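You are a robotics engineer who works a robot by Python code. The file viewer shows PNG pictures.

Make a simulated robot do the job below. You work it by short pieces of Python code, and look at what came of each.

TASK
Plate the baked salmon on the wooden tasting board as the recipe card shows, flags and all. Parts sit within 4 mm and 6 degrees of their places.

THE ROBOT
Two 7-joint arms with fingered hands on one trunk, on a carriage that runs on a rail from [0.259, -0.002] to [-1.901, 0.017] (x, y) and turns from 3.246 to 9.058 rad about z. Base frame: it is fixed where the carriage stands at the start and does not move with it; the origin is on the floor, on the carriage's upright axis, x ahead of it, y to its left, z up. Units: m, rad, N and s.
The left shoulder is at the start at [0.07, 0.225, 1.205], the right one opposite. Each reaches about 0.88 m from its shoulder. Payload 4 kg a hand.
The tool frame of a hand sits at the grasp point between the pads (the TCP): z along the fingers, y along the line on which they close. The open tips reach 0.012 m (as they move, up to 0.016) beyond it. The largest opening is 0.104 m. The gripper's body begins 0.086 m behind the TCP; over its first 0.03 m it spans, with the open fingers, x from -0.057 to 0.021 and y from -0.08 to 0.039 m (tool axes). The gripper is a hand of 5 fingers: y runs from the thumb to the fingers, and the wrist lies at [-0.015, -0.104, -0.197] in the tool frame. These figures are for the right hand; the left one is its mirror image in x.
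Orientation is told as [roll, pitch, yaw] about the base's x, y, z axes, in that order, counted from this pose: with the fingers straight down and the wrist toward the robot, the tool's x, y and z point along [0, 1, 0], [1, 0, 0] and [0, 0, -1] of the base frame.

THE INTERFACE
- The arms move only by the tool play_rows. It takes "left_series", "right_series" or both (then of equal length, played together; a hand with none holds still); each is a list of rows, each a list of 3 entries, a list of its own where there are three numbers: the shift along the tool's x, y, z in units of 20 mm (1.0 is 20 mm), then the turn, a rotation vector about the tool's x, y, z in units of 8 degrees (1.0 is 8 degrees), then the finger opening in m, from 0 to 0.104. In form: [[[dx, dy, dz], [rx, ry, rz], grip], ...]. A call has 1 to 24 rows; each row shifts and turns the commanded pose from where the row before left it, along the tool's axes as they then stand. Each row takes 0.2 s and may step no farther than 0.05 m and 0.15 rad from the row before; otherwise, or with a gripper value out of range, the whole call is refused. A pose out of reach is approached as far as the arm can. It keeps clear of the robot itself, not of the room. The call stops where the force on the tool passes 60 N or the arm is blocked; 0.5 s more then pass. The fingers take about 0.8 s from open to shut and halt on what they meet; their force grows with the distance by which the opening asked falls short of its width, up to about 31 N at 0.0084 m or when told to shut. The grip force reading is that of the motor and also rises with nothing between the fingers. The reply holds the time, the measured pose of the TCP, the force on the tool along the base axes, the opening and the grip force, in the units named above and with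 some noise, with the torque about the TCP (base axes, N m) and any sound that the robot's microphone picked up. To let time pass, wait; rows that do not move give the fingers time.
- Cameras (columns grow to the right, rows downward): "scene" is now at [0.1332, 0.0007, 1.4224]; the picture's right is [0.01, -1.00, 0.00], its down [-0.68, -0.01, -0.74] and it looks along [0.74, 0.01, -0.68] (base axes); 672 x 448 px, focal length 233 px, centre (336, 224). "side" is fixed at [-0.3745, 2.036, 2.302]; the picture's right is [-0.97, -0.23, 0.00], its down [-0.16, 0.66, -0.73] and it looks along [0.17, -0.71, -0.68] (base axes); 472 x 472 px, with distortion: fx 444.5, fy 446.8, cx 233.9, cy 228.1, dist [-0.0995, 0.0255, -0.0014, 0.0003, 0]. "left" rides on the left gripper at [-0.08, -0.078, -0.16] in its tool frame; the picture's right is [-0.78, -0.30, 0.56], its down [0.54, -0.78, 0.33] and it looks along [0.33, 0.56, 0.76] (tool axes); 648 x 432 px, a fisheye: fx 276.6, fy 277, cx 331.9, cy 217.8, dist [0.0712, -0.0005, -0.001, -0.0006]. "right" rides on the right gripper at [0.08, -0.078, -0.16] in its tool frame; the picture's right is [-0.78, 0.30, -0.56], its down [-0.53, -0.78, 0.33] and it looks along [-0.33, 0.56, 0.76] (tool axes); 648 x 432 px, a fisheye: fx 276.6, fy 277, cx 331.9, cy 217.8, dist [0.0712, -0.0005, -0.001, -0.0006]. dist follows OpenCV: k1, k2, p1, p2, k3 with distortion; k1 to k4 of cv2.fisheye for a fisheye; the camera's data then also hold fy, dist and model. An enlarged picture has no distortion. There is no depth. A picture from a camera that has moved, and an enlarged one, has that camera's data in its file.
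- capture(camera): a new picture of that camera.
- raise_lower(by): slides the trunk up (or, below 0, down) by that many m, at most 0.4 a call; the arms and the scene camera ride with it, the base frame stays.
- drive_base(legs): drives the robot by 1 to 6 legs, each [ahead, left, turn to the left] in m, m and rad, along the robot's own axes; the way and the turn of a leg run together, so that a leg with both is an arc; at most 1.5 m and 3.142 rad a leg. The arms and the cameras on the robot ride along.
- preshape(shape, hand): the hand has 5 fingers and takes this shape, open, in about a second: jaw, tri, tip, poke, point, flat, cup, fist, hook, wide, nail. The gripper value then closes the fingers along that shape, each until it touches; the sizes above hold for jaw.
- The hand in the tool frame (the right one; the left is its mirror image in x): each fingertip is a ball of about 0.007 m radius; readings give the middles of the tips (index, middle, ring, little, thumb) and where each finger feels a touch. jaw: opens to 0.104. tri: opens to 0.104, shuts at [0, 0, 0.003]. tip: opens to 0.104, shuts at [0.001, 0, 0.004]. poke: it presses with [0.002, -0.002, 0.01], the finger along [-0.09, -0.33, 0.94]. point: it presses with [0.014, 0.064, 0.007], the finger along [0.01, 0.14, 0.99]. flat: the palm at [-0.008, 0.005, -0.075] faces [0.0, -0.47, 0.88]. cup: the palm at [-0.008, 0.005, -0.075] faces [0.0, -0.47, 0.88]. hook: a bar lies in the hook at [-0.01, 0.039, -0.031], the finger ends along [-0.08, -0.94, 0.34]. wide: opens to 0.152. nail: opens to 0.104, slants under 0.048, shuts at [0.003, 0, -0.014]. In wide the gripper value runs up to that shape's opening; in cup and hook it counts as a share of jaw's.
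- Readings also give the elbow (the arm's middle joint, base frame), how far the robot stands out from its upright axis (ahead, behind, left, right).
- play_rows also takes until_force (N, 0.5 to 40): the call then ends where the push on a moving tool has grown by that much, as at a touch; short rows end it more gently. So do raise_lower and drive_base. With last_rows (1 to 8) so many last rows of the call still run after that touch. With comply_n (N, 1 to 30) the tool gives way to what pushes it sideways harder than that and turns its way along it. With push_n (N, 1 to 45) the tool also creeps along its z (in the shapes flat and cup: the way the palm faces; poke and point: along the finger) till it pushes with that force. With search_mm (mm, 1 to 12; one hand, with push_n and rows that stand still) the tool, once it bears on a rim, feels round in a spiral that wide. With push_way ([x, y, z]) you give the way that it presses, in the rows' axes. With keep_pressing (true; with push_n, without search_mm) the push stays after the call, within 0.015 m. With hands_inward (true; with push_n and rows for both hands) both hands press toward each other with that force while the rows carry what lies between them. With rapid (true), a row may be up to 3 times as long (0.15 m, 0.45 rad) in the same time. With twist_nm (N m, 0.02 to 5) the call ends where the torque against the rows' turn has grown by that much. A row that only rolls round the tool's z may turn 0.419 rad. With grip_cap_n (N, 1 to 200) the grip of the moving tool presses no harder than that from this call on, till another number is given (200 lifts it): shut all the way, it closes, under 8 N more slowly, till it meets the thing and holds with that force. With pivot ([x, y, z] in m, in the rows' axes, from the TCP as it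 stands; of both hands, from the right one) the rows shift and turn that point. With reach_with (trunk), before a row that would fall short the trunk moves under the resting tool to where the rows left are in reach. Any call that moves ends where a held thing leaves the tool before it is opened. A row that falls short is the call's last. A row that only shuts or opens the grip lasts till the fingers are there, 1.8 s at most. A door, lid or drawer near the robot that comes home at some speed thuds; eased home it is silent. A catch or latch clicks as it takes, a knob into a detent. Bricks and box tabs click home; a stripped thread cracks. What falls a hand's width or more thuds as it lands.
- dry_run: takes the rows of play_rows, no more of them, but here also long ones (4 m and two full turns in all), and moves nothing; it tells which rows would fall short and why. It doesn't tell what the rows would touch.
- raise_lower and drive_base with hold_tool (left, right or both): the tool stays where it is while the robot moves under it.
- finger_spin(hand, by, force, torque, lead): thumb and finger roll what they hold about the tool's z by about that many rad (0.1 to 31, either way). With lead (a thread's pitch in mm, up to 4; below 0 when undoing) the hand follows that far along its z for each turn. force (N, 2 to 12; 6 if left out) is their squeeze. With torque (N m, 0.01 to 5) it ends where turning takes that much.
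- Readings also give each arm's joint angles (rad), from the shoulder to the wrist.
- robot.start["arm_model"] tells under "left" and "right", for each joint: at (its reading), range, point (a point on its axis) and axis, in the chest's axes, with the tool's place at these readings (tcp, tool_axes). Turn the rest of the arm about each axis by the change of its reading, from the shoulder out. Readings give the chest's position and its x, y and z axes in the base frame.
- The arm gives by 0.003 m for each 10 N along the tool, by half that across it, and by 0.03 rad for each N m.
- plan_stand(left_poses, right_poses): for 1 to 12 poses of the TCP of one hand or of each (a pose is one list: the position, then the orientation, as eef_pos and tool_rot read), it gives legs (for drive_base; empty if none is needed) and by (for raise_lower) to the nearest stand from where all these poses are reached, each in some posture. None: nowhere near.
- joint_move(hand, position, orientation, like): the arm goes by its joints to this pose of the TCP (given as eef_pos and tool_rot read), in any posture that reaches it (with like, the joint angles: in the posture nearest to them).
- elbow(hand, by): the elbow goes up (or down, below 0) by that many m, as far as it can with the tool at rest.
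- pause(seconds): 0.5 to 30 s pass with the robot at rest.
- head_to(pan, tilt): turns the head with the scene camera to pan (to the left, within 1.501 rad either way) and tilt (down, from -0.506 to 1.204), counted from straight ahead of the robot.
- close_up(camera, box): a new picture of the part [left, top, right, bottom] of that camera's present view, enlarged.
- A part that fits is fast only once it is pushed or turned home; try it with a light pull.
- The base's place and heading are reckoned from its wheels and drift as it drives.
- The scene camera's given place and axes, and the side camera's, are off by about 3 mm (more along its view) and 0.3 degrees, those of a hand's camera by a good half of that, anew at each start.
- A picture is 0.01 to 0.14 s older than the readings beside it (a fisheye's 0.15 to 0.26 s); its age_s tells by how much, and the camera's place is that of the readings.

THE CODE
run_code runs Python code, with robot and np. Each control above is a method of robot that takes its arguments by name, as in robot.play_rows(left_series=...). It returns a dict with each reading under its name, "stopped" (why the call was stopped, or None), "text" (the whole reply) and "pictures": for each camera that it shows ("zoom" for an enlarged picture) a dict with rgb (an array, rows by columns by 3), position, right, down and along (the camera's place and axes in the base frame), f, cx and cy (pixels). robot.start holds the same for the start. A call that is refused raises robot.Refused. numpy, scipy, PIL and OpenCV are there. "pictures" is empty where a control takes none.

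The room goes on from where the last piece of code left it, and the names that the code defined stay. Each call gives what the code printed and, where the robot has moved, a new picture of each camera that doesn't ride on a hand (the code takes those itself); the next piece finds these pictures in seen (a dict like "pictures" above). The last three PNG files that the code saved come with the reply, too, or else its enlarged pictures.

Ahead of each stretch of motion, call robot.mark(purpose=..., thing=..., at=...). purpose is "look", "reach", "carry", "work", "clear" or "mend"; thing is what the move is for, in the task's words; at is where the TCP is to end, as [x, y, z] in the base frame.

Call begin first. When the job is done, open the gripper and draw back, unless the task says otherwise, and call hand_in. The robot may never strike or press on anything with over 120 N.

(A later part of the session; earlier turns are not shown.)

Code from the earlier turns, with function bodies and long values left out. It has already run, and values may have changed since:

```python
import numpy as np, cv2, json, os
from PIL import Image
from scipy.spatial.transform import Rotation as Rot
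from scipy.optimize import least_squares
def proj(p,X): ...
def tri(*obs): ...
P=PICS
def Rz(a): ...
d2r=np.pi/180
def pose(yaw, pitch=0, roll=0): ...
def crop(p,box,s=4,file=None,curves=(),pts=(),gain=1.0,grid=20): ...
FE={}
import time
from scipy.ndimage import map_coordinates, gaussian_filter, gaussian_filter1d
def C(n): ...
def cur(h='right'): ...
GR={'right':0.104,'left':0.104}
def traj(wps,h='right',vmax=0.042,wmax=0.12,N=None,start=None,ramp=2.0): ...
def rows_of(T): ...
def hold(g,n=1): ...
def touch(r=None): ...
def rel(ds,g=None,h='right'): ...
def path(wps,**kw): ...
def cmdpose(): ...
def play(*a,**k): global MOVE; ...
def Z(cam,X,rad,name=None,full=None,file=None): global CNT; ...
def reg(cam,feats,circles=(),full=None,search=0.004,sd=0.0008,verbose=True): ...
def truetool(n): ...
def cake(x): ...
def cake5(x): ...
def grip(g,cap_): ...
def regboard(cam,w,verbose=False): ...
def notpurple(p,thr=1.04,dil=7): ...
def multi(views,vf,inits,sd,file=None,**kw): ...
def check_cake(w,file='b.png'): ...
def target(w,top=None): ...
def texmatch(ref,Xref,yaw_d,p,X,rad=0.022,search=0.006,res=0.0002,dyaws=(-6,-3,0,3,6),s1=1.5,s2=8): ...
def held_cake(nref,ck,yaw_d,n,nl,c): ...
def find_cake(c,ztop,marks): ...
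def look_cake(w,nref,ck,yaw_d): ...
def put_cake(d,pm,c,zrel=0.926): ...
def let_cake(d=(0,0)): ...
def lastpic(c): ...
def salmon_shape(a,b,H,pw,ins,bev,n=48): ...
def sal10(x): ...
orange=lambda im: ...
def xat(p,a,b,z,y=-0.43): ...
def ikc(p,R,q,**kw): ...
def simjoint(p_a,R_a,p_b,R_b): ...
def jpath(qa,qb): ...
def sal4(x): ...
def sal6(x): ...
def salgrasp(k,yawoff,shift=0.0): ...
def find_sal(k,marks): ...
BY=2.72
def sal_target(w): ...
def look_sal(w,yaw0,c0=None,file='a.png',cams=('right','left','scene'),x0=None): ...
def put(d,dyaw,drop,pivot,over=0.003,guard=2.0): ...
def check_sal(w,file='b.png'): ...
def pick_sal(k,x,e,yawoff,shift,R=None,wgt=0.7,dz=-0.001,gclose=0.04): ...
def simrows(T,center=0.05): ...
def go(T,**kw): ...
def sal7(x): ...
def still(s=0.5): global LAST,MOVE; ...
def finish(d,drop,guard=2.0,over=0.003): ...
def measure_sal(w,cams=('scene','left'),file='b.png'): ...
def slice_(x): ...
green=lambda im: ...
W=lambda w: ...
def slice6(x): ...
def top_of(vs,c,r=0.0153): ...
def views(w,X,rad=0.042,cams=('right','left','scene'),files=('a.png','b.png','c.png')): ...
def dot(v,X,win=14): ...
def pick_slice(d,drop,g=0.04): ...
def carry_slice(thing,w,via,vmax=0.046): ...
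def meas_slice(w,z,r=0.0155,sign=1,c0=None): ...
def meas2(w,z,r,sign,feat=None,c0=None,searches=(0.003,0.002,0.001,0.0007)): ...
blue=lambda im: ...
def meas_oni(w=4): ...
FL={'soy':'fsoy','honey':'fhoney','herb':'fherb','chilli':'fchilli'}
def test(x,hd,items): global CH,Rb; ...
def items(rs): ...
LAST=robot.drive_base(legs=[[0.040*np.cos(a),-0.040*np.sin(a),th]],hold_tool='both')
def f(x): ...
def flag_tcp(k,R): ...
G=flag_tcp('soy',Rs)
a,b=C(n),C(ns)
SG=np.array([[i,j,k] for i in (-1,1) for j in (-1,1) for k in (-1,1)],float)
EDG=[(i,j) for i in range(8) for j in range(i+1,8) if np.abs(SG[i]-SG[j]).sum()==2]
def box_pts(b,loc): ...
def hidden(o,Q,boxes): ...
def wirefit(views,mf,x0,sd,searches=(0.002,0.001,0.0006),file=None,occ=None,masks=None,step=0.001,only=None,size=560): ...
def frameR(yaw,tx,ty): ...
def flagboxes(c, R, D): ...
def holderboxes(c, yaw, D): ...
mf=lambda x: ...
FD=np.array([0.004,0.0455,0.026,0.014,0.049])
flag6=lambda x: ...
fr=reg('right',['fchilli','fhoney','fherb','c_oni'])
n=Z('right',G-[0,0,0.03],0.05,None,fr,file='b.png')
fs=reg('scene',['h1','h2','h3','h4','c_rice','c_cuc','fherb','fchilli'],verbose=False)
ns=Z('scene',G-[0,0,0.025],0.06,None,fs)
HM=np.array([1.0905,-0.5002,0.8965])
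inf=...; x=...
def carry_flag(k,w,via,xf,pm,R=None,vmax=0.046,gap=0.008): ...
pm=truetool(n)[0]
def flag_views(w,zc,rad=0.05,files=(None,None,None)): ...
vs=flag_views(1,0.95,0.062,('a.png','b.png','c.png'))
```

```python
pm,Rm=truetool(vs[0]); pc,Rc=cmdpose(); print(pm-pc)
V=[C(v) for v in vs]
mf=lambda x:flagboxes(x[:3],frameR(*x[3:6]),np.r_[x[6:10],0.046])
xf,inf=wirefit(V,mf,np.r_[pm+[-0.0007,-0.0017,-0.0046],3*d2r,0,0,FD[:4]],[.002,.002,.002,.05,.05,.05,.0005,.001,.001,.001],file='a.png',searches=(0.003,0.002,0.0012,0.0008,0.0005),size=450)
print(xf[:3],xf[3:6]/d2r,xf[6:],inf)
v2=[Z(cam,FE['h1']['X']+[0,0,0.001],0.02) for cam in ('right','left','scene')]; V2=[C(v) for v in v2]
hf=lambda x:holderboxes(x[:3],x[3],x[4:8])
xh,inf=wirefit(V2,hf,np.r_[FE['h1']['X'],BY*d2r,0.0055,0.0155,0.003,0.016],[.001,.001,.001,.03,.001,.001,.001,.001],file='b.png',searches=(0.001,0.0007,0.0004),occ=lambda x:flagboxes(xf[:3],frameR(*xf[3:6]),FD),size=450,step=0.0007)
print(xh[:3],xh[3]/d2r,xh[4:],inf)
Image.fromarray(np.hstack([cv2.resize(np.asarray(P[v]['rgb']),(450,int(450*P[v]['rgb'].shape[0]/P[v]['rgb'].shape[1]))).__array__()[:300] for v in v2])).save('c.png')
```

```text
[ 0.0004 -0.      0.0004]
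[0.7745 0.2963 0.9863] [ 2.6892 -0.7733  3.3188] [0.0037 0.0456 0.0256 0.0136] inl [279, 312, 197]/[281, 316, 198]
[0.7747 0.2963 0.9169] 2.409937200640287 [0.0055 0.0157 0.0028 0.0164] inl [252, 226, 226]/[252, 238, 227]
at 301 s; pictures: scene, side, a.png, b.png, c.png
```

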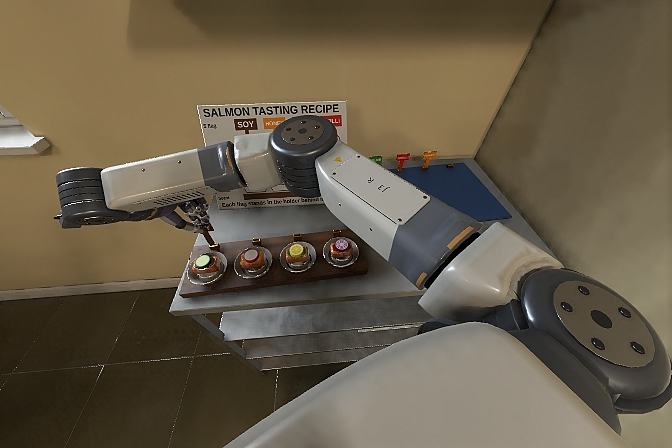

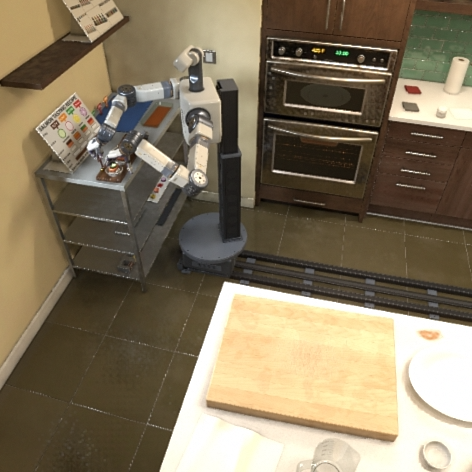

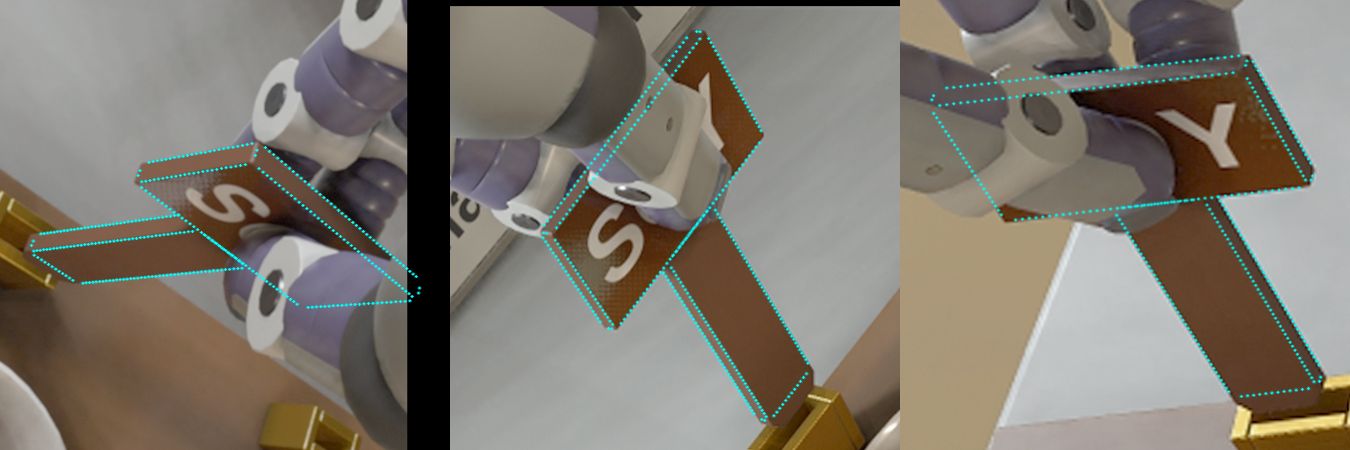

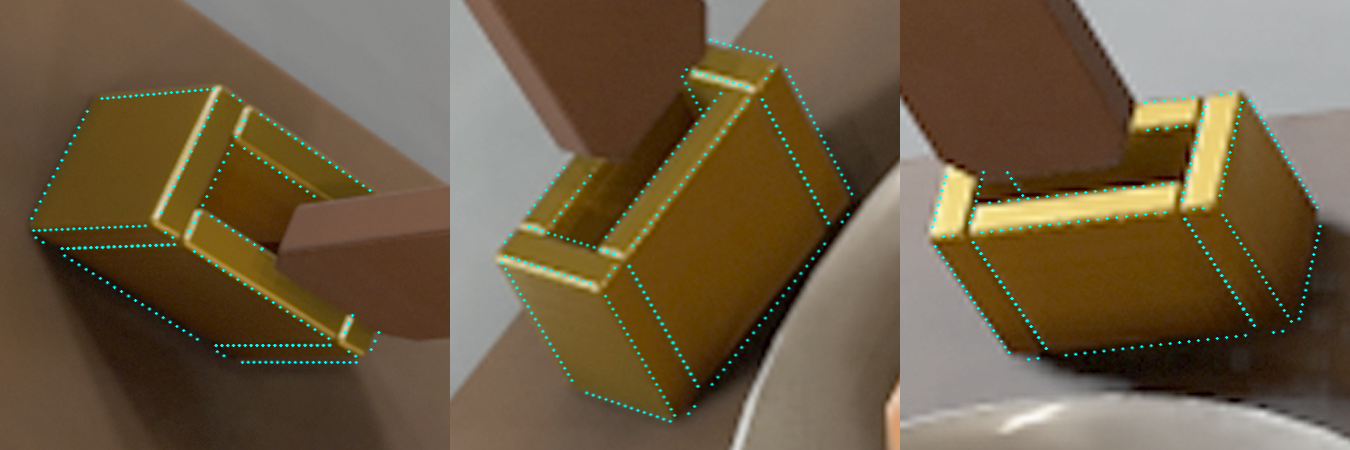

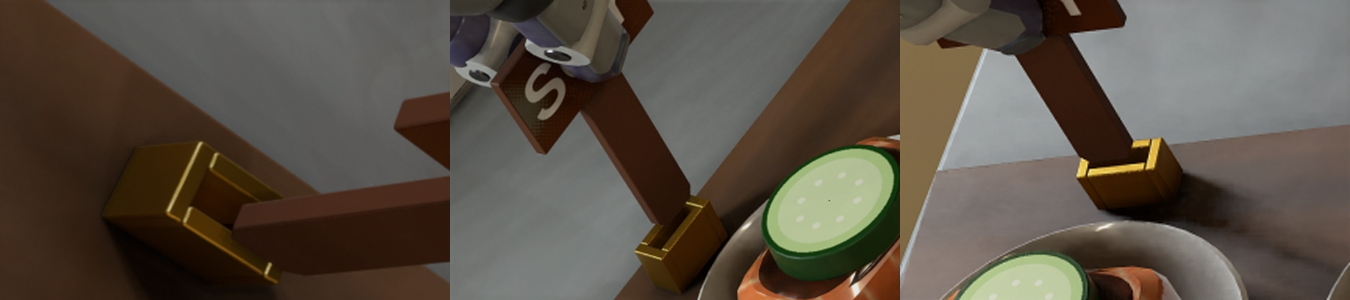

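```python
FD=np.array([0.0038,0.0457,0.0257,0.0137,0.0495]); FDf=FD.copy(); FDf[4]=0.0465
flag6=lambda x:flagboxes(x[:3],frameR(*x[3:6]),FDf)
HD=np.array([0.0055,0.0157,0.0028,0.0164]); HOL={1:xh[:3].copy()}
tipof=lambda x:x[:3]-frameR(*x[3:6])[:,2]*(FD[2]/2+FD[4])
def trim_rows(xf,hc,gap,pm,n=3,gain=1.0):
    pc,Rc=cmdpose(); Q=Rz(BY*d2r)@frameR(*xf[3:6]).T; rv=Rot.from_matrix(Q).as_rotvec(); tp=tipof(xf); tgt=hc+[0,0,gap]
    d=tgt+Q@(pm-tp)-pm; d[:2]*=gain; X=[pc]; R=[Rc]
    for i in range(1,n+1):
        s=min(1,i/(n-1)) if n>1 else 1; X.append(pc+np.r_[d[:2]*s,d[2]*i/n]); R.append(Rot.from_rotvec(rv*s).as_matrix()@Rc)
    print('trim mm',np.round(d*1000,1),'deg',np.round(rv/d2r,1))
    return rows_of((np.array(X),np.array(R),np.full(n+1,GR['right'])))
def meas_flag(w,x0,hold_fit=True,searches=(0.002,0.0012,0.0008,0.0005),sd=(.002,.002,.002,.05,.05,.05)):
    vs=flag_views(w,0.5*(x0[2]+0.915),0.058); V=[C(v) for v in vs]; pm=truetool(vs[0])[0]
    hc=HOL.get(w,FE['h%d'%w]['X']+[0.0004,0.0004,0.0006])
    xf,inf=wirefit(V,flag6,x0,sd,file='a.png',searches=searches,occ=lambda x:holderboxes(hc,BY*d2r,HD),size=450)
    v2=[Z(cam,hc+[0,0,0.001],0.02) for cam in ('right','left','scene')]; V2=[C(v) for v in v2]
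    xh,inf2=wirefit(V2,lambda x:holderboxes(x,BY*d2r,HD),hc,[.001,.001,.001],file='b.png',searches=(0.001,0.0007,0.0004),occ=lambda x:flagboxes(xf[:3],frameR(*xf[3:6]),FD),size=450,step=0.0007)
    HOL.setdefault(w,xh); tp=tipof(xf)
    print('flag',xf[:3],'yaw off %.1f tilt %.1f %.1f'%(xf[3]/d2r-BY,xf[4]/d2r,xf[5]/d2r),inf,'| holder',xh,inf2,'\n  tip-holder mm',np.round((tp-xh)*1000,2),'flag-tool',np.round((xf[:3]-pm)*1000,1)); return xf,xh,pm
r=play(trim_rows(xf,xh[:3],0.0025,pm),until_force=2); still()
xf,xh,pm=meas_flag(1,np.r_[HOL[1]+[0,0,0.0025+0.0623],BY*d2r,0,0])
```

```text
trim mm [-0.1 -0.1 -4.5] deg [ 0.8 -3.3  0. ]
t=302.5 stopped: None | pos [0.7744, 0.2957, 0.9849] rpy [-17.4  -3.4   1.4] F [-0.5, 0.7, -0.2] w 0.0016 gf 8.3 
   q [1.607, -0.105, -1.719, 1.206, 0.995, -1.815, 1.595] el [0.6994, 0.0193, 1.2121] chest z 1.2026
    right_touch: [[0.008, 0.0006, 0.0042], [-0.0089, 0.0014, 0.0026], -, -, [-0.0006, -0.0032, 0.0035]] / right joints allow a turn about the tool's z of: [0.524, -2.443]
    pd1 n=120/120 rms=0.36 [-0.9 -2.1]
   reg right ['c_cuc', 'c_rice', 'c_slice', 'pd1'] shift(base) mm [ 0.8  1.3 -0.3] res [0.1 0.1 0.1 0.4]
flag [0.7743 0.2967 0.9813] yaw off 0.3 tilt -0.1 -0.0 inl [275, 301, 191]/[281, 302, 193] | holder [0.7747 0.2964 0.9168] inl [262, 252, 255]/[262, 252, 255] 
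  tip-holder mm [-0.42  0.15  2.11] flag-tool [-0.5 -1.  -4.7]
at 303 s; pictures: scene, side, a.png, b.png
```

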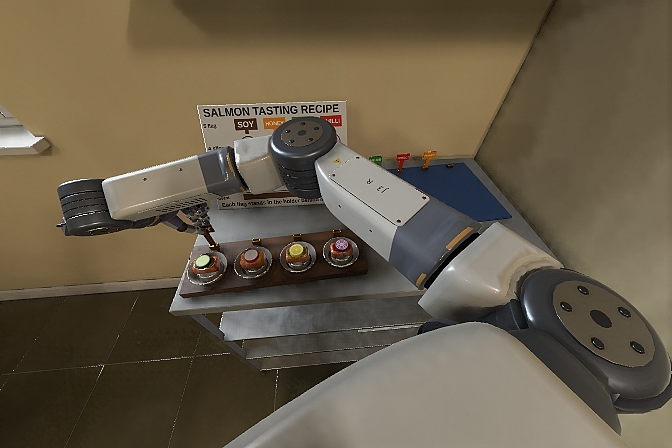

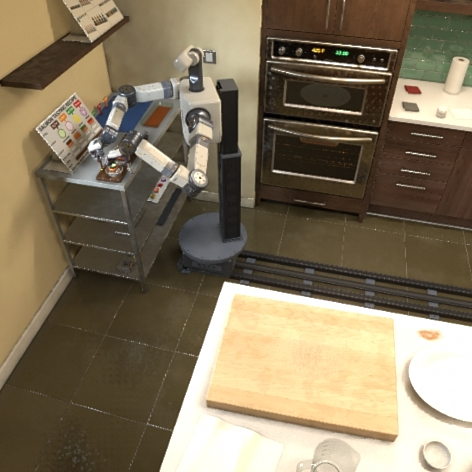

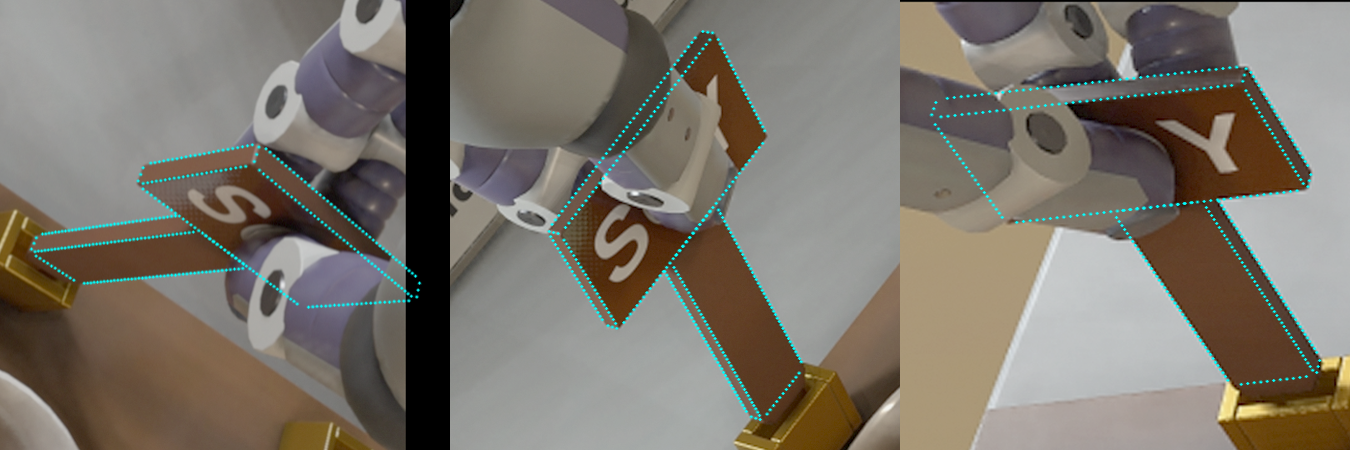

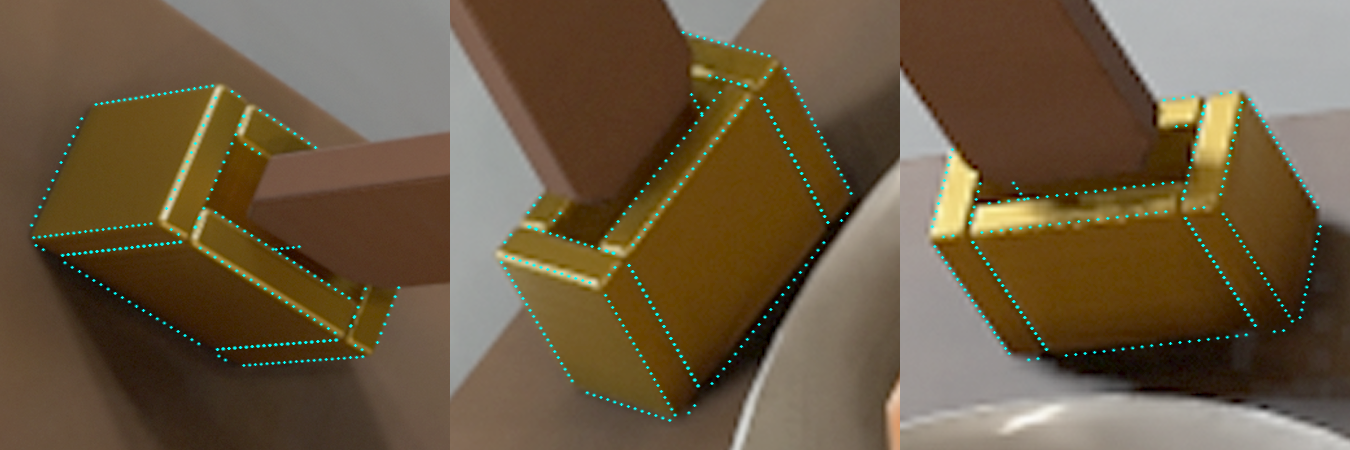

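```python
def insert(xf,xh,guard=2.5):
    tp=tipof(xf); d=(xh-tp)[:2]; drop=tp[2]-(xh[2]-HD[3]); z0=cmdpose()[0][2]
    a=tp[2]-xh[2]; st=[[d[0],d[1],-min(0.001,a/2)],[0,0,-0.0015],[0,0,-0.002]]; rest=drop-0.003+sum(s[2] for s in st); n=int(np.ceil(rest/0.004))
    st+=[[0,0,-rest/n]]*n+[[0,0,-0.0013]]*4
    r=play(rel(st),until_force=guard); touch(); still(); print('went %.1f of %.1f mm'%((z0-cmdpose()[0][2])*1000,drop*1000),LAST['right_mean force']); return r,z0-cmdpose()[0][2]
r,dz=insert(xf,xh)
xf,xh,pm=meas_flag(1,np.r_[HOL[1][:2],xf[2]-dz,BY*d2r,0,0])
```

```text
t=305.8 stopped: stopped in row 10 (right hand): the force on the tool changed by as much as was asked; the commanded pose now lies on the row's line, as far along as the tool got | pos [0.7729, 0.297, 0.9679] rpy [-17.4  -3.4   1.4] F [0.0, 0.4, 1.0] w 0.0017 gf 8.0 
   q [1.555, -0.106, -1.689, 1.194, 0.932, -1.826, 1.585] el [0.6967, 0.0252, 1.1932] chest z 1.1993
    right_touch: [[0.0083, 0.0006, 0.0043], [-0.0087, 0.0012, 0.003], -, -, [0.0004, -0.003, 0.0036]] / right joints allow a turn about the tool's z of: [0.524, -2.443] / stopped in row 10 (right hand): the force on the tool changed by as much as was asked; the commanded pose now lies on the row's line, as far along as the tool got
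   tips [0.008, 0.0048, 0.0035] [-0.0081, 0.0062, 0.0038] [-0.0012, -0.0087, 0.0024] {'right_touch': [[0.0083, 0.0006, 0.0043], [-0.0087, 0.0012, 0.003], None, None, [0.0004, -0.003, 0.0036]]}
went 18.2 of 18.5 mm [-0.14, -0.32, 0.34]
    pd1 n=116/120 rms=0.31 [ 0.3 -2.1]
   reg right ['c_cuc', 'c_rice', 'c_rad', 'c_slice', 'pd1'] shift(base) mm [-0.3  1.6 -0. ] res [0.1 0.1 0.1 0.1 0.3]
flag [0.7743 0.2974 0.9642] yaw off 1.3 tilt -0.8 -0.2 inl [244, 253, 171]/[245, 254, 173] | holder [0.7748 0.2964 0.917 ] inl [265, 250, 256]/[267, 250, 256] 
  tip-holder mm [ -0.26   0.1  -15.21] flag-tool [-0.6 -1.3 -4.4]
at 306 s; pictures: scene, side, a.png, b.png
```

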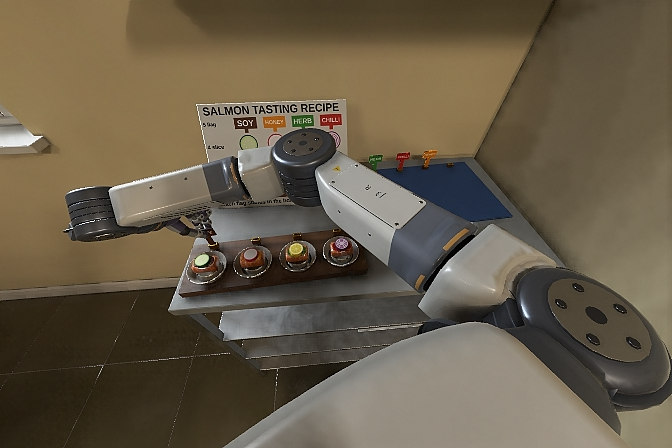

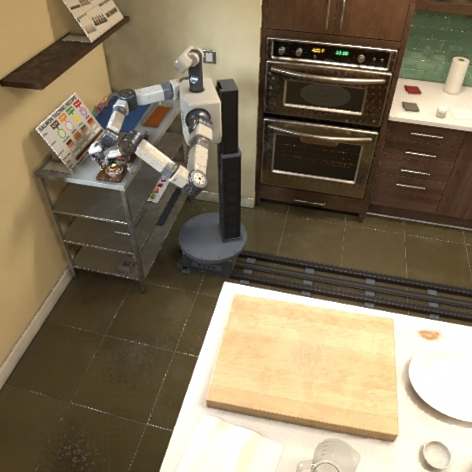

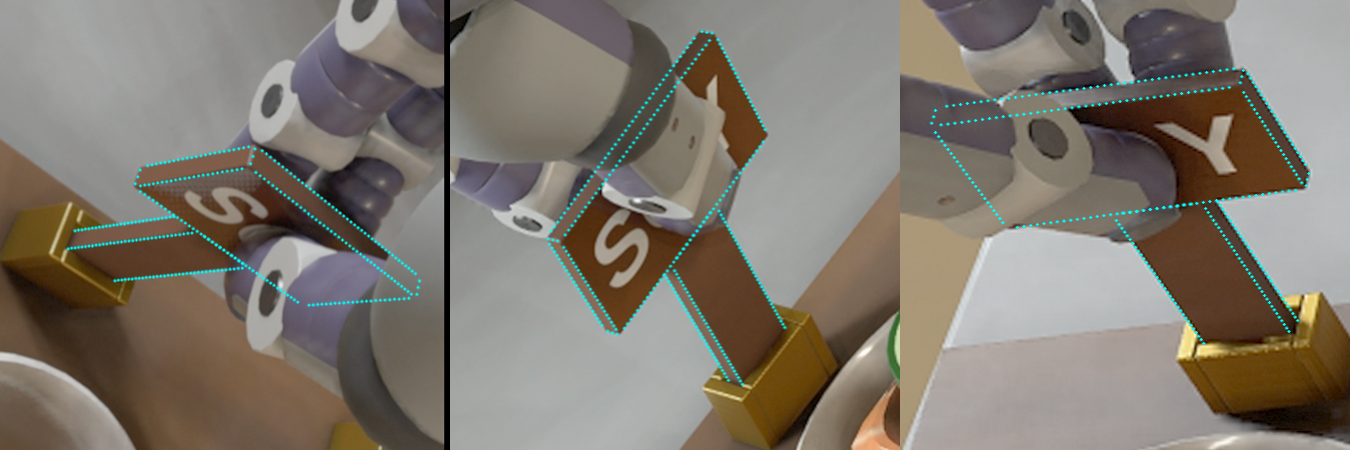

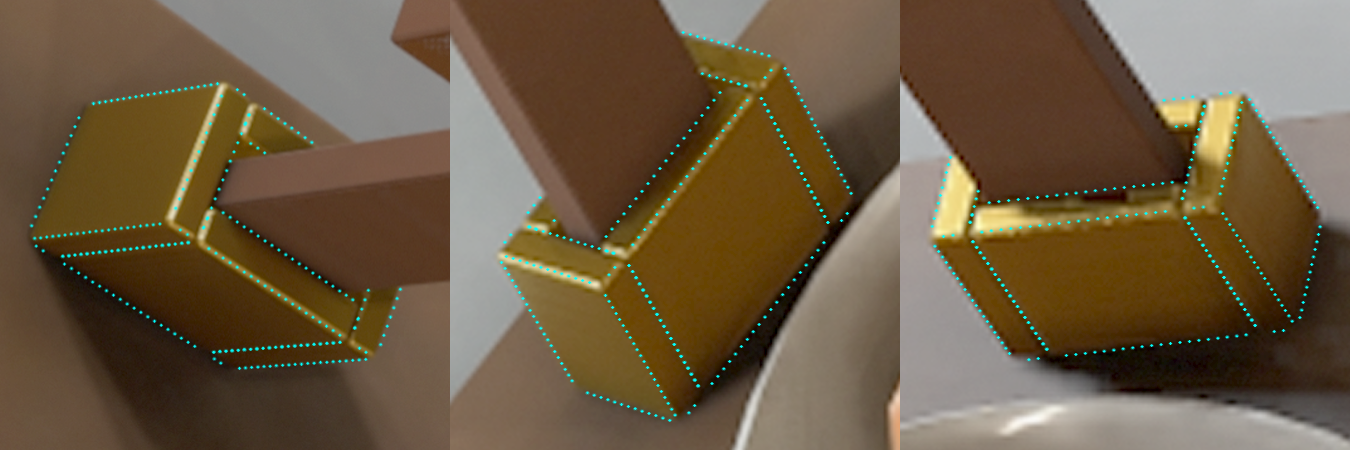

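```python
def let_flag(k):
    robot.mark(purpose='clear',thing=k.upper()+' flag',at=list(map(float,cur()[0])))
    r=play(hold(0.010,1)+hold(0.024,2)); touch(); still()
let_flag('soy'); FE['h1']['gone']=True
xf,xh,pm=meas_flag(1,xf,searches=(0.003,0.002,0.0012,0.0008,0.0005)); PF={1:xf}
```

```text
t=308.1 stopped: None | pos [0.773, 0.297, 0.9676] rpy [-17.4  -3.4   1.4] F [0.2, 0.5, 0.3] w 0.0251 gf 0.1 
   q [1.553, -0.106, -1.689, 1.194, 0.932, -1.826, 1.585] el [0.6964, 0.023, 1.1891] chest z 1.1993
    right_mean force: [0.14, -0.16, 0.27] / right joints allow a turn about the tool's z of: [0.524, -2.443]
   tips [0.0082, 0.0188, 0.0042] [-0.009, 0.0187, 0.0039] [-0.0006, -0.0193, 0.0033] {}
    pd1 n=116/120 rms=0.30 [ 0.3 -2.1]
   reg right ['c_cuc', 'c_rice', 'c_rad', 'c_slice', 'pd1'] shift(base) mm [-0.3  1.6 -0. ] res [0.1 0.1 0.1 0.1 0.3]
flag [0.7744 0.2964 0.9641] yaw off 2.0 tilt 0.1 -0.2 inl [277, 248, 208]/[279, 248, 210] | holder [0.7748 0.2964 0.917 ] inl [268, 248, 266]/[272, 248, 266] 
  tip-holder mm [ -0.11   0.07 -15.22] flag-tool [-0.5 -2.3 -4.2]
at 309 s; pictures: scene, side, a.png, b.png
```

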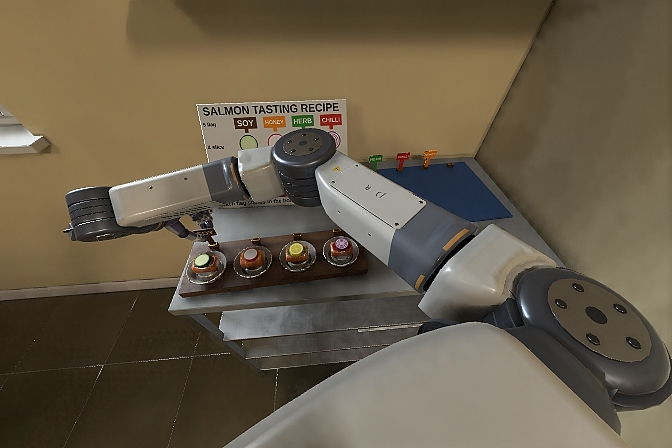

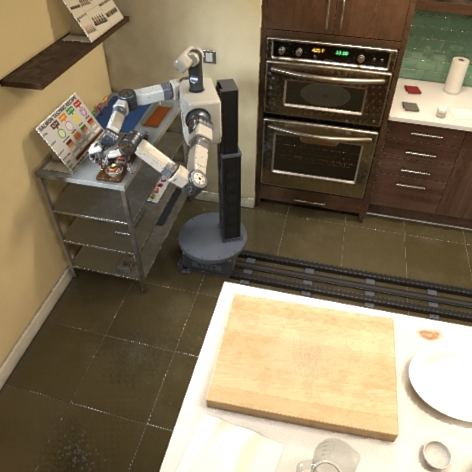

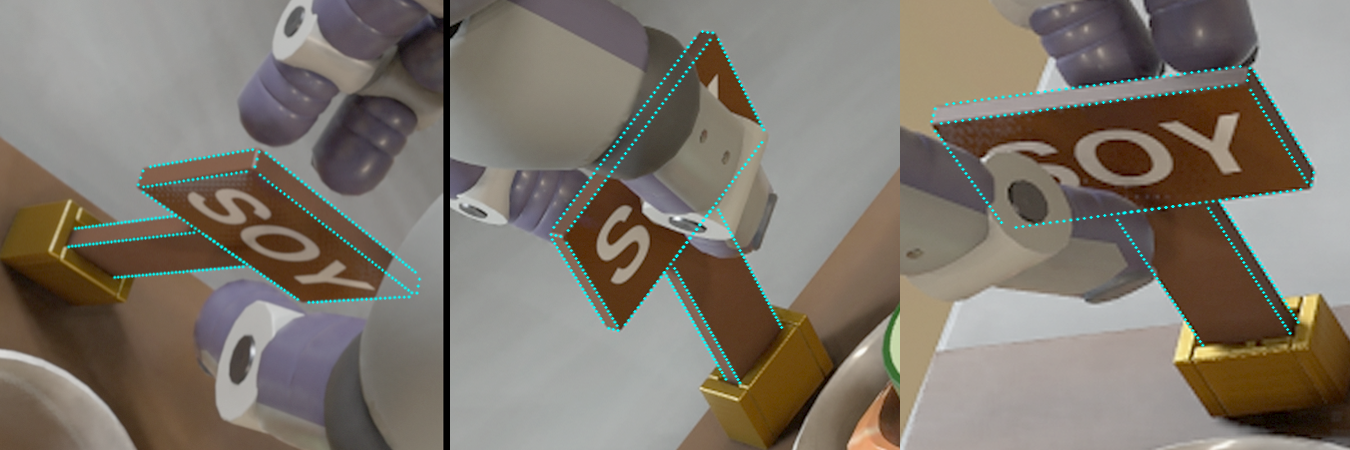

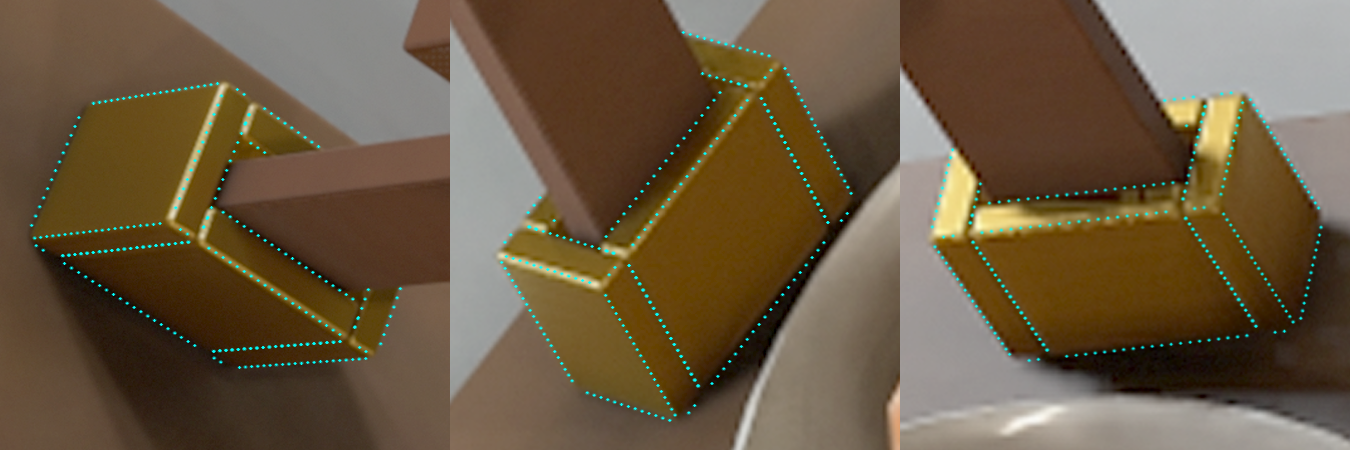

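```python
def reach_flag(k,R,via,vmax=0.046):
    G=flag_tcp(k,R)+[0.0003,0,0]; p0,Rc=cmdpose()
    T=path([(p0+[0,0,0.032],Rc,0.024)]+[(v,None,None) for v in via]+[(G+[-0.02,0.018,0.06],R,0.024),(G+[0,0.001,0.03],R,0.024),(G,R,0.024)],vmax=vmax,ramp=1.6)
    S=simrows(T); print('q4',S[:,3].max(),S[-1,3],'err',S[:,7].max(),'first',np.round((T[0][:4]-p0)*1000).tolist(),'last',np.round((T[0][-4:]-G)*1000).tolist()); assert S[:,7].max()<0.001
    robot.mark(purpose='reach',thing=k.upper()+' flag',at=list(map(float,G)))
    r=go(T); still(); return G
def look_mat(k,G,x0=None):
    fr=reg('right',[f for f in ['fchilli','fhoney','fherb','c_oni','c_lem','h4'] if not FE[f].get('gone') and f!=FL[k]]); n=Z('right',G-[0,0,0.03],0.05,None,fr,file='b.png')
    fs=reg('scene',[f for f in ['h1','h2','h3','h4','c_rice','c_cuc','fherb','fchilli'] if not FE[f].get('gone') and f!=FL[k]],verbose=False); ns=Z('scene',G-[0,0,0.025],0.06,None,fs)
    X=FE[FL[k]]['X']; hm=np.r_[X[0]+0.0022,X[1],0.8965]; x0=np.r_[X[0]+0.002,X[1],0.9500,3*d2r,0,0] if x0 is None else x0
    x,inf=wirefit([C(n),C(ns)],flag6,x0,[.002,.002,.001,.05,.03,.03],file='a.png',occ=lambda x:[(hm-[0,0,0.005],Rz(0.05),np.array([.006,.011,.005]))],searches=(0.002,0.0012,0.0008,0.0005),size=450)
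    pm=truetool(n)[0]; print(x[:3],x[3:6]/d2r,inf,'flag-tool',(x[:3]-pm)*1000); return x,pm
Rs=pose(2,3,-6)
G=reach_flag('honey',Rs,[[0.82,0.12,1.03],[0.90,-0.15,1.03]])
x,pm=look_mat('honey',G)
```

```text
q4 2.1113933499554562 1.000310014055548 err 5.8309837965309003e-08 first [[0.0, 0.0, 0.0], [0.0, 0.0, 14.0], [4.0, -17.0, 45.0], [15.0, -59.0, 54.0]] last [[-39.0, 38.0, 64.0], [-9.0, 9.0, 51.0], [0.0, 0.0, 14.0], [0.0, -0.0, 0.0]]
rows 21 {'card': 0.093, 'wall': 0.189, 'back': 0.026} every row is in reach
t=313.1 stopped: None | pos [1.084, -0.3995, 0.9549] rpy [-6.  -2.8  1.8] F [-0.3, 0.5, 0.7] w 0.0249 gf 0.1 
   q [1.656, 1.307, -1.911, 1.004, 1.499, -0.689, 0.192] el [0.6561, -0.4213, 1.2088] chest z 1.2062
    right joints allow a turn about the tool's z of: [1.571, -0.698]
   reg right ['fchilli', 'fherb'] shift(base) mm [ 0.1 -0.4 -0.4] res [0.1 0.1]
[ 1.0838 -0.399   0.9501] [ 2.7917  0.0215 -0.0166] inl [300, 267]/[303, 270] flag-tool [-0.8772  0.8227 -5.0224]
at 314 s; pictures: scene, side, b.png, a.png
```

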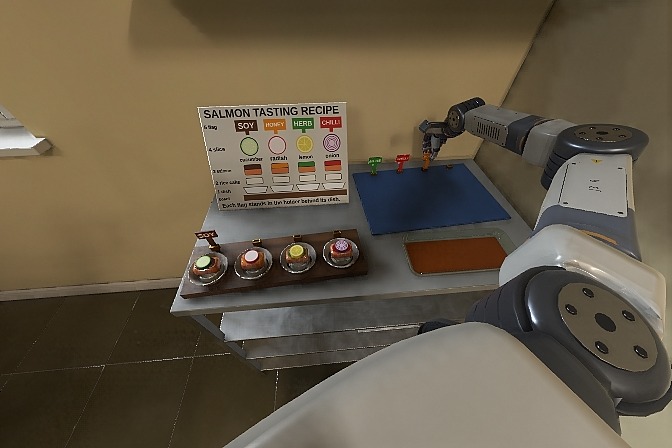

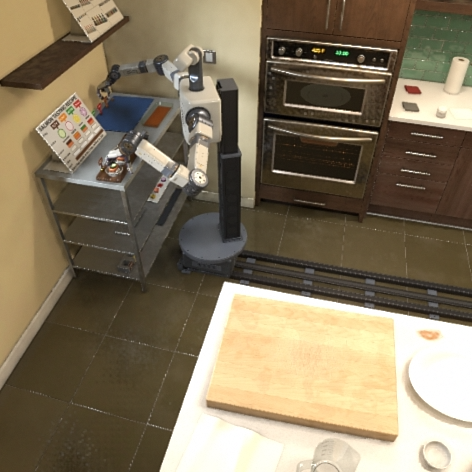

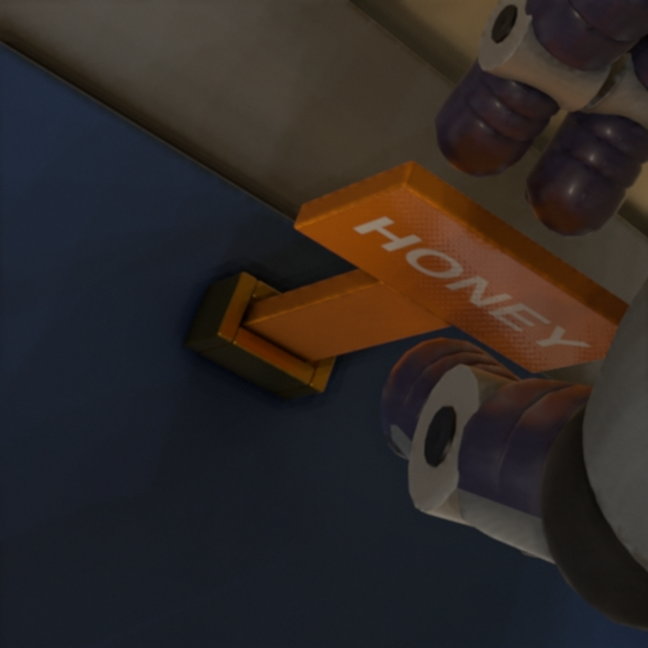

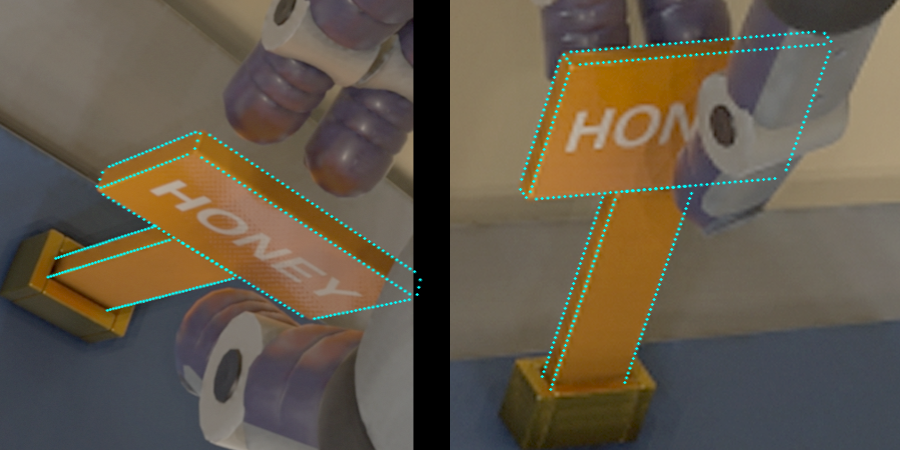

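```python
def grip_flag():
    r=play(hold(0.010,1)+hold(0.0,1),grip_cap_n=8); touch(); t=r.get('right_touch'); assert t and all(t[i] is not None for i in (0,1,4)),'grip'
    time.sleep(0.4)
grip_flag(); x,pm=look_mat('honey',G,x); FE['fhoney']['gone']=True
assert abs(x[4])<0.05 and abs(x[5])<0.06
Rc=cmdpose()[1]; Rp=Rz(BY*d2r-x[3])@Rc
r=carry_flag('honey',2,[[1.035,-0.36,1.025],[0.88,-0.12,1.04],[0.815,0.07,1.035]],x,pm,R=Rp,gap=0.006)
pc=cmdpose()[0]
xf,xh,pm=meas_flag(2,np.r_[pc+(x[:3]-pm),BY*d2r,0,0],searches=(0.004,0.003,0.002,0.0012,0.0008,0.0005))
```

```text
t=316.0 stopped: None | pos [1.0839, -0.3992, 0.9544] rpy [-6.1 -2.8  1.8] F [-0.2, -0.2, 0.5] w 0.0005 gf 7.9 
   q [1.656, 1.307, -1.913, 1.007, 1.496, -0.689, 0.195] el [0.659, -0.4209, 1.2062] chest z 1.2062
    right_mean force: [-0.12, 0.0, 0.13] / right_touch: [[0.0081, 0.0013, 0.0038], [-0.0083, 0.0013, 0.003], -, -, [0.0002, -0.0023, 0.003]] / right joints allow a turn about the tool's z of: [1.571, -0.698]
   tips [0.0084, 0.0058, 0.0033] [-0.008, 0.0076, 0.0046] [0.0, -0.0075, 0.0025] {'right_touch': [[0.0081, 0.0013, 0.0038], [-0.0083, 0.0013, 0.003], None, None, [0.0002, -0.0023, 0.003]]}
   reg right ['fchilli', 'fherb'] shift(base) mm [-0.  -0.2 -0.3] res [0.1 0.1]
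[ 1.085  -0.3991  0.9499] [4.0511 0.1666 1.7527] inl [248, 288]/[253, 290] flag-tool [ 0.4696  0.4578 -4.6877]
q4 max 2.164086050339049 err 8.865779593504194e-08 first rows [[0.0, 0.0, 0.0], [0.0, 0.0, 4.0], [0.0, 0.0, 15.4], [-9.6, 6.8, 45.8], [-41.1, 31.2, 67.7]]
rows 19 {'card': 0.112, 'wall': 0.189, 'back': 0.03} every row is in reach
t=320.2 stopped: None | pos [0.7794, 0.1853, 0.9919] rpy [-5.8 -2.8  0.7] F [0.1, -0.2, -1.1] w 0.0005 gf 7.9 
   q [1.721, 0.325, -1.803, 1.812, 1.044, -1.689, 1.901] el [0.7503, -0.1147, 1.2482] chest z 1.2051
    right_touch: [[0.0075, 0.0018, 0.0033], [-0.0078, 0.0023, 0.0029], -, -, [0.0003, -0.0023, 0.0033]] / right joints allow a turn about the tool's z of: [1.571, -4.363]
   tips [0.0079, 0.0069, 0.0037] [-0.0085, 0.0069, 0.0028] [0.0, -0.0075, 0.0025] {'right_touch': [[0.0075, 0.0018, 0.0033], [-0.0078, 0.0023, 0.0029], None, None, [0.0003, -0.0023, 0.0033]]}
    pd1 n=120/120 rms=0.31 [ 1.  -1.1]
    pd2 n=120/120 rms=0.27 [ 0.9 -1.1]
   reg right ['c_cuc', 'c_rice', 'c_rad', 'c_lem', 'c_oni', 'pd1', 'pd2'] shift(base) mm [-0.9  0.9 -0.7] res [0.1 0.1 0.1 0.1 0.1 0.2 0.2]
flag [0.78   0.1865 0.9875] yaw off -1.7 tilt -0.8 1.5 inl [268, 282, 271]/[278, 284, 273] | holder [0.7802 0.1864 0.9166] inl [285, 297, 282]/[285, 297, 282] 
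  tip-holder mm [-1.77 -0.79  8.64] flag-tool [ 1.3  0.5 -4.4]
at 321 s; pictures: scene, side, a.png, b.png
```

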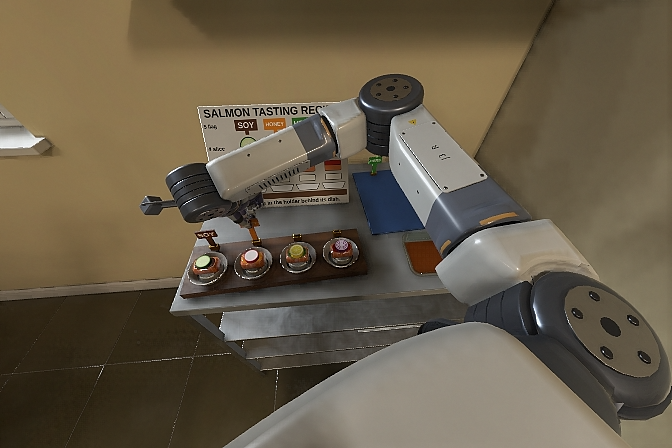

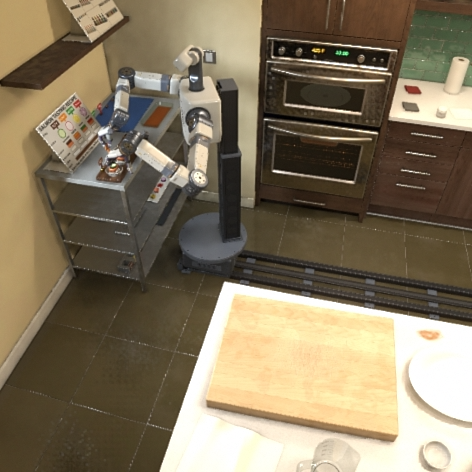

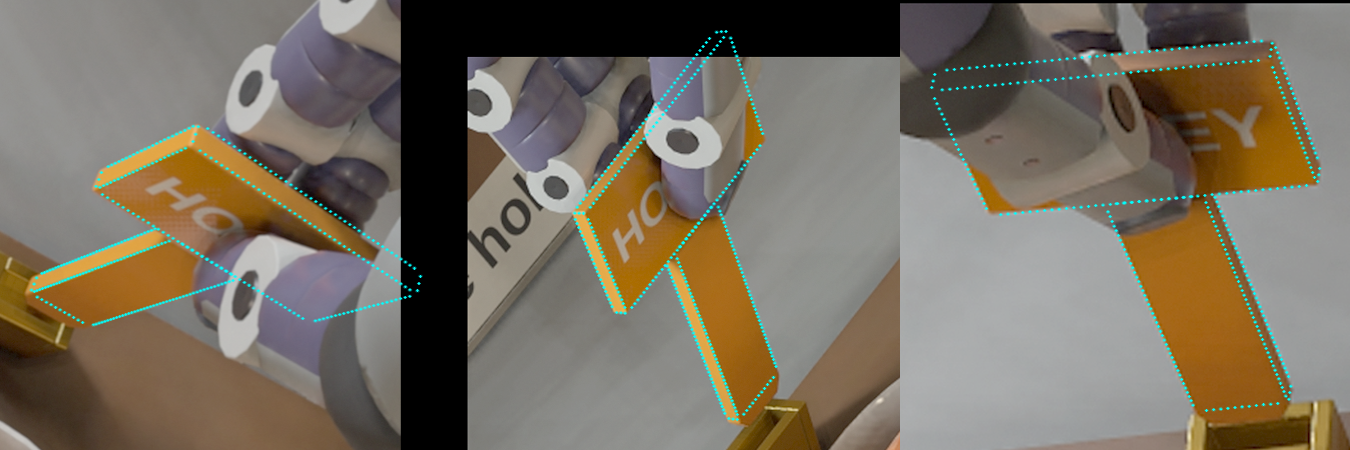

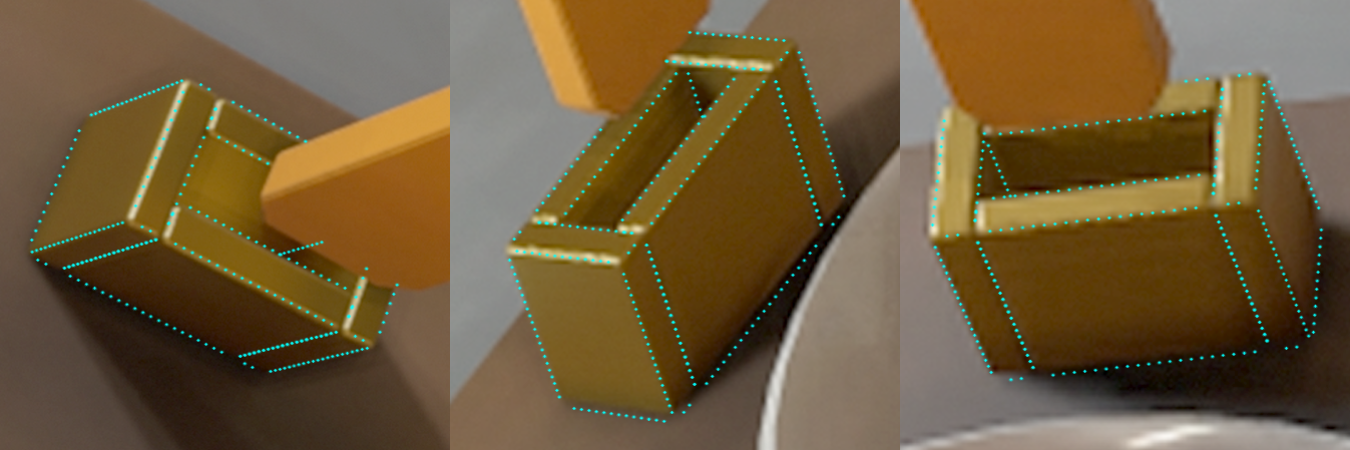

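```python
def seat(w,xf,xh,pm):
    r=play(trim_rows(xf,xh,0.0028,pm),until_force=2); still(); assert not r['stopped']
    xf,xh,pm=meas_flag(w,np.r_[HOL[w]+[0,0,0.0028+0.0623],BY*d2r,0,0])
    assert np.linalg.norm((tipof(xf)-xh)[:2])<0.0018 and np.abs(xf[3:6]-[BY*d2r,0,0]).max()<2*d2r,'not lined up'
    r,dz=insert(xf,xh)
    return meas_flag(w,np.r_[HOL[w][:2],xf[2]-dz+0.0008,BY*d2r,0,0])
xf,xh,pm=seat(2,xf,xh,pm)
```

```text
trim mm [ 0.  -0.2 -5.9] deg [ 0.9 -1.5  1.7]
t=321.8 stopped: None | pos [0.7786, 0.185, 0.9847] rpy [-5.2 -4.6  2.3] F [0.1, -0.2, 0.1] w 0.0002 gf 8.1 
   q [1.712, 0.332, -1.824, 1.84, 0.991, -1.672, 1.913] el [0.7515, -0.1166, 1.2473] chest z 1.205
    right_touch: [[0.0077, 0.0018, 0.0046], [-0.0085, 0.0021, 0.0025], -, -, [0.0004, -0.0014, 0.0032]] / right joints allow a turn about the tool's z of: [1.396, -4.363]
    pd1 n=120/120 rms=0.46 [ 0.7 -2.6]
    pd2 n=120/120 rms=0.32 [ 0.5 -2.8]
   reg right ['c_cuc', 'c_rice', 'c_rad', 'c_lem', 'c_oni', 'pd1', 'pd2'] shift(base) mm [-0.5  2.4 -0.8] res [0.1 0.  0.1 0.1 0.1 0.2 0.1]
flag [0.7804 0.1865 0.9804] yaw off -0.1 tilt 0.3 -0.6 inl [268, 281, 267]/[278, 286, 272] | holder [0.7802 0.1864 0.9165] inl [278, 270, 272]/[280, 270, 272] 
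  tip-holder mm [0.89 0.37 1.51] flag-tool [ 1.   0.5 -4.3]
t=324.8 stopped: stopped in row 10 (right hand): the force on the tool changed by as much as was asked; the commanded pose now lies on the row's line, as far along as the tool got | pos [0.7785, 0.1858, 0.9687] rpy [-5.3 -4.8  2.4] F [-1.1, 0.2, 0.0] w 0.0016 gf 7.8 
   q [1.679, 0.326, -1.838, 1.834, 0.96, -1.663, 1.93] el [0.7527, -0.111, 1.2356] chest z 1.205
    right_touch: [[0.0083, 0.0015, 0.0039], [-0.0088, 0.0019, 0.0032], -, -, [-0.0011, -0.0022, 0.0029]] / right joints allow a turn about the tool's z of: [1.396, -4.363] / stopped in row 10 (right hand): the force on the tool changed by as much as was asked; the commanded pose now lies on the row's line, as far along as the tool got
   tips [0.0078, 0.0057, 0.0038] [-0.0092, 0.0071, 0.0043] [-0.0017, -0.0089, 0.0014] {'right_touch': [[0.0083, 0.0015, 0.0039], [-0.0088, 0.0019, 0.0032], None, None, [-0.0011, -0.0022, 0.0029]]}
went 16.6 of 17.9 mm [-0.1, -0.04, 0.7]
    pd1 n=120/120 rms=0.48 [ 0.3 -1. ]
    pd2 n=120/120 rms=0.35 [ 0.2 -1.3]
   reg right ['c_cuc', 'c_rice', 'c_rad', 'c_lem', 'c_oni', 'pd1', 'pd2'] shift(base) mm [-0.3  0.9 -0.5] res [0.1 0.1 0.1 0.2 0.1 0.2 0.2]
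flag [0.7791 0.1864 0.964 ] yaw off 0.6 tilt 0.2 -0.8 inl [240, 241, 236]/[240, 243, 238] | holder [0.7802 0.1864 0.9167] inl [271, 261, 275]/[273, 261, 275] 
  tip-holder mm [ -0.3    0.26 -14.95] flag-tool [ 0.9  0.1 -3.9]
at 325 s; pictures: scene, side, a.png, b.png
```

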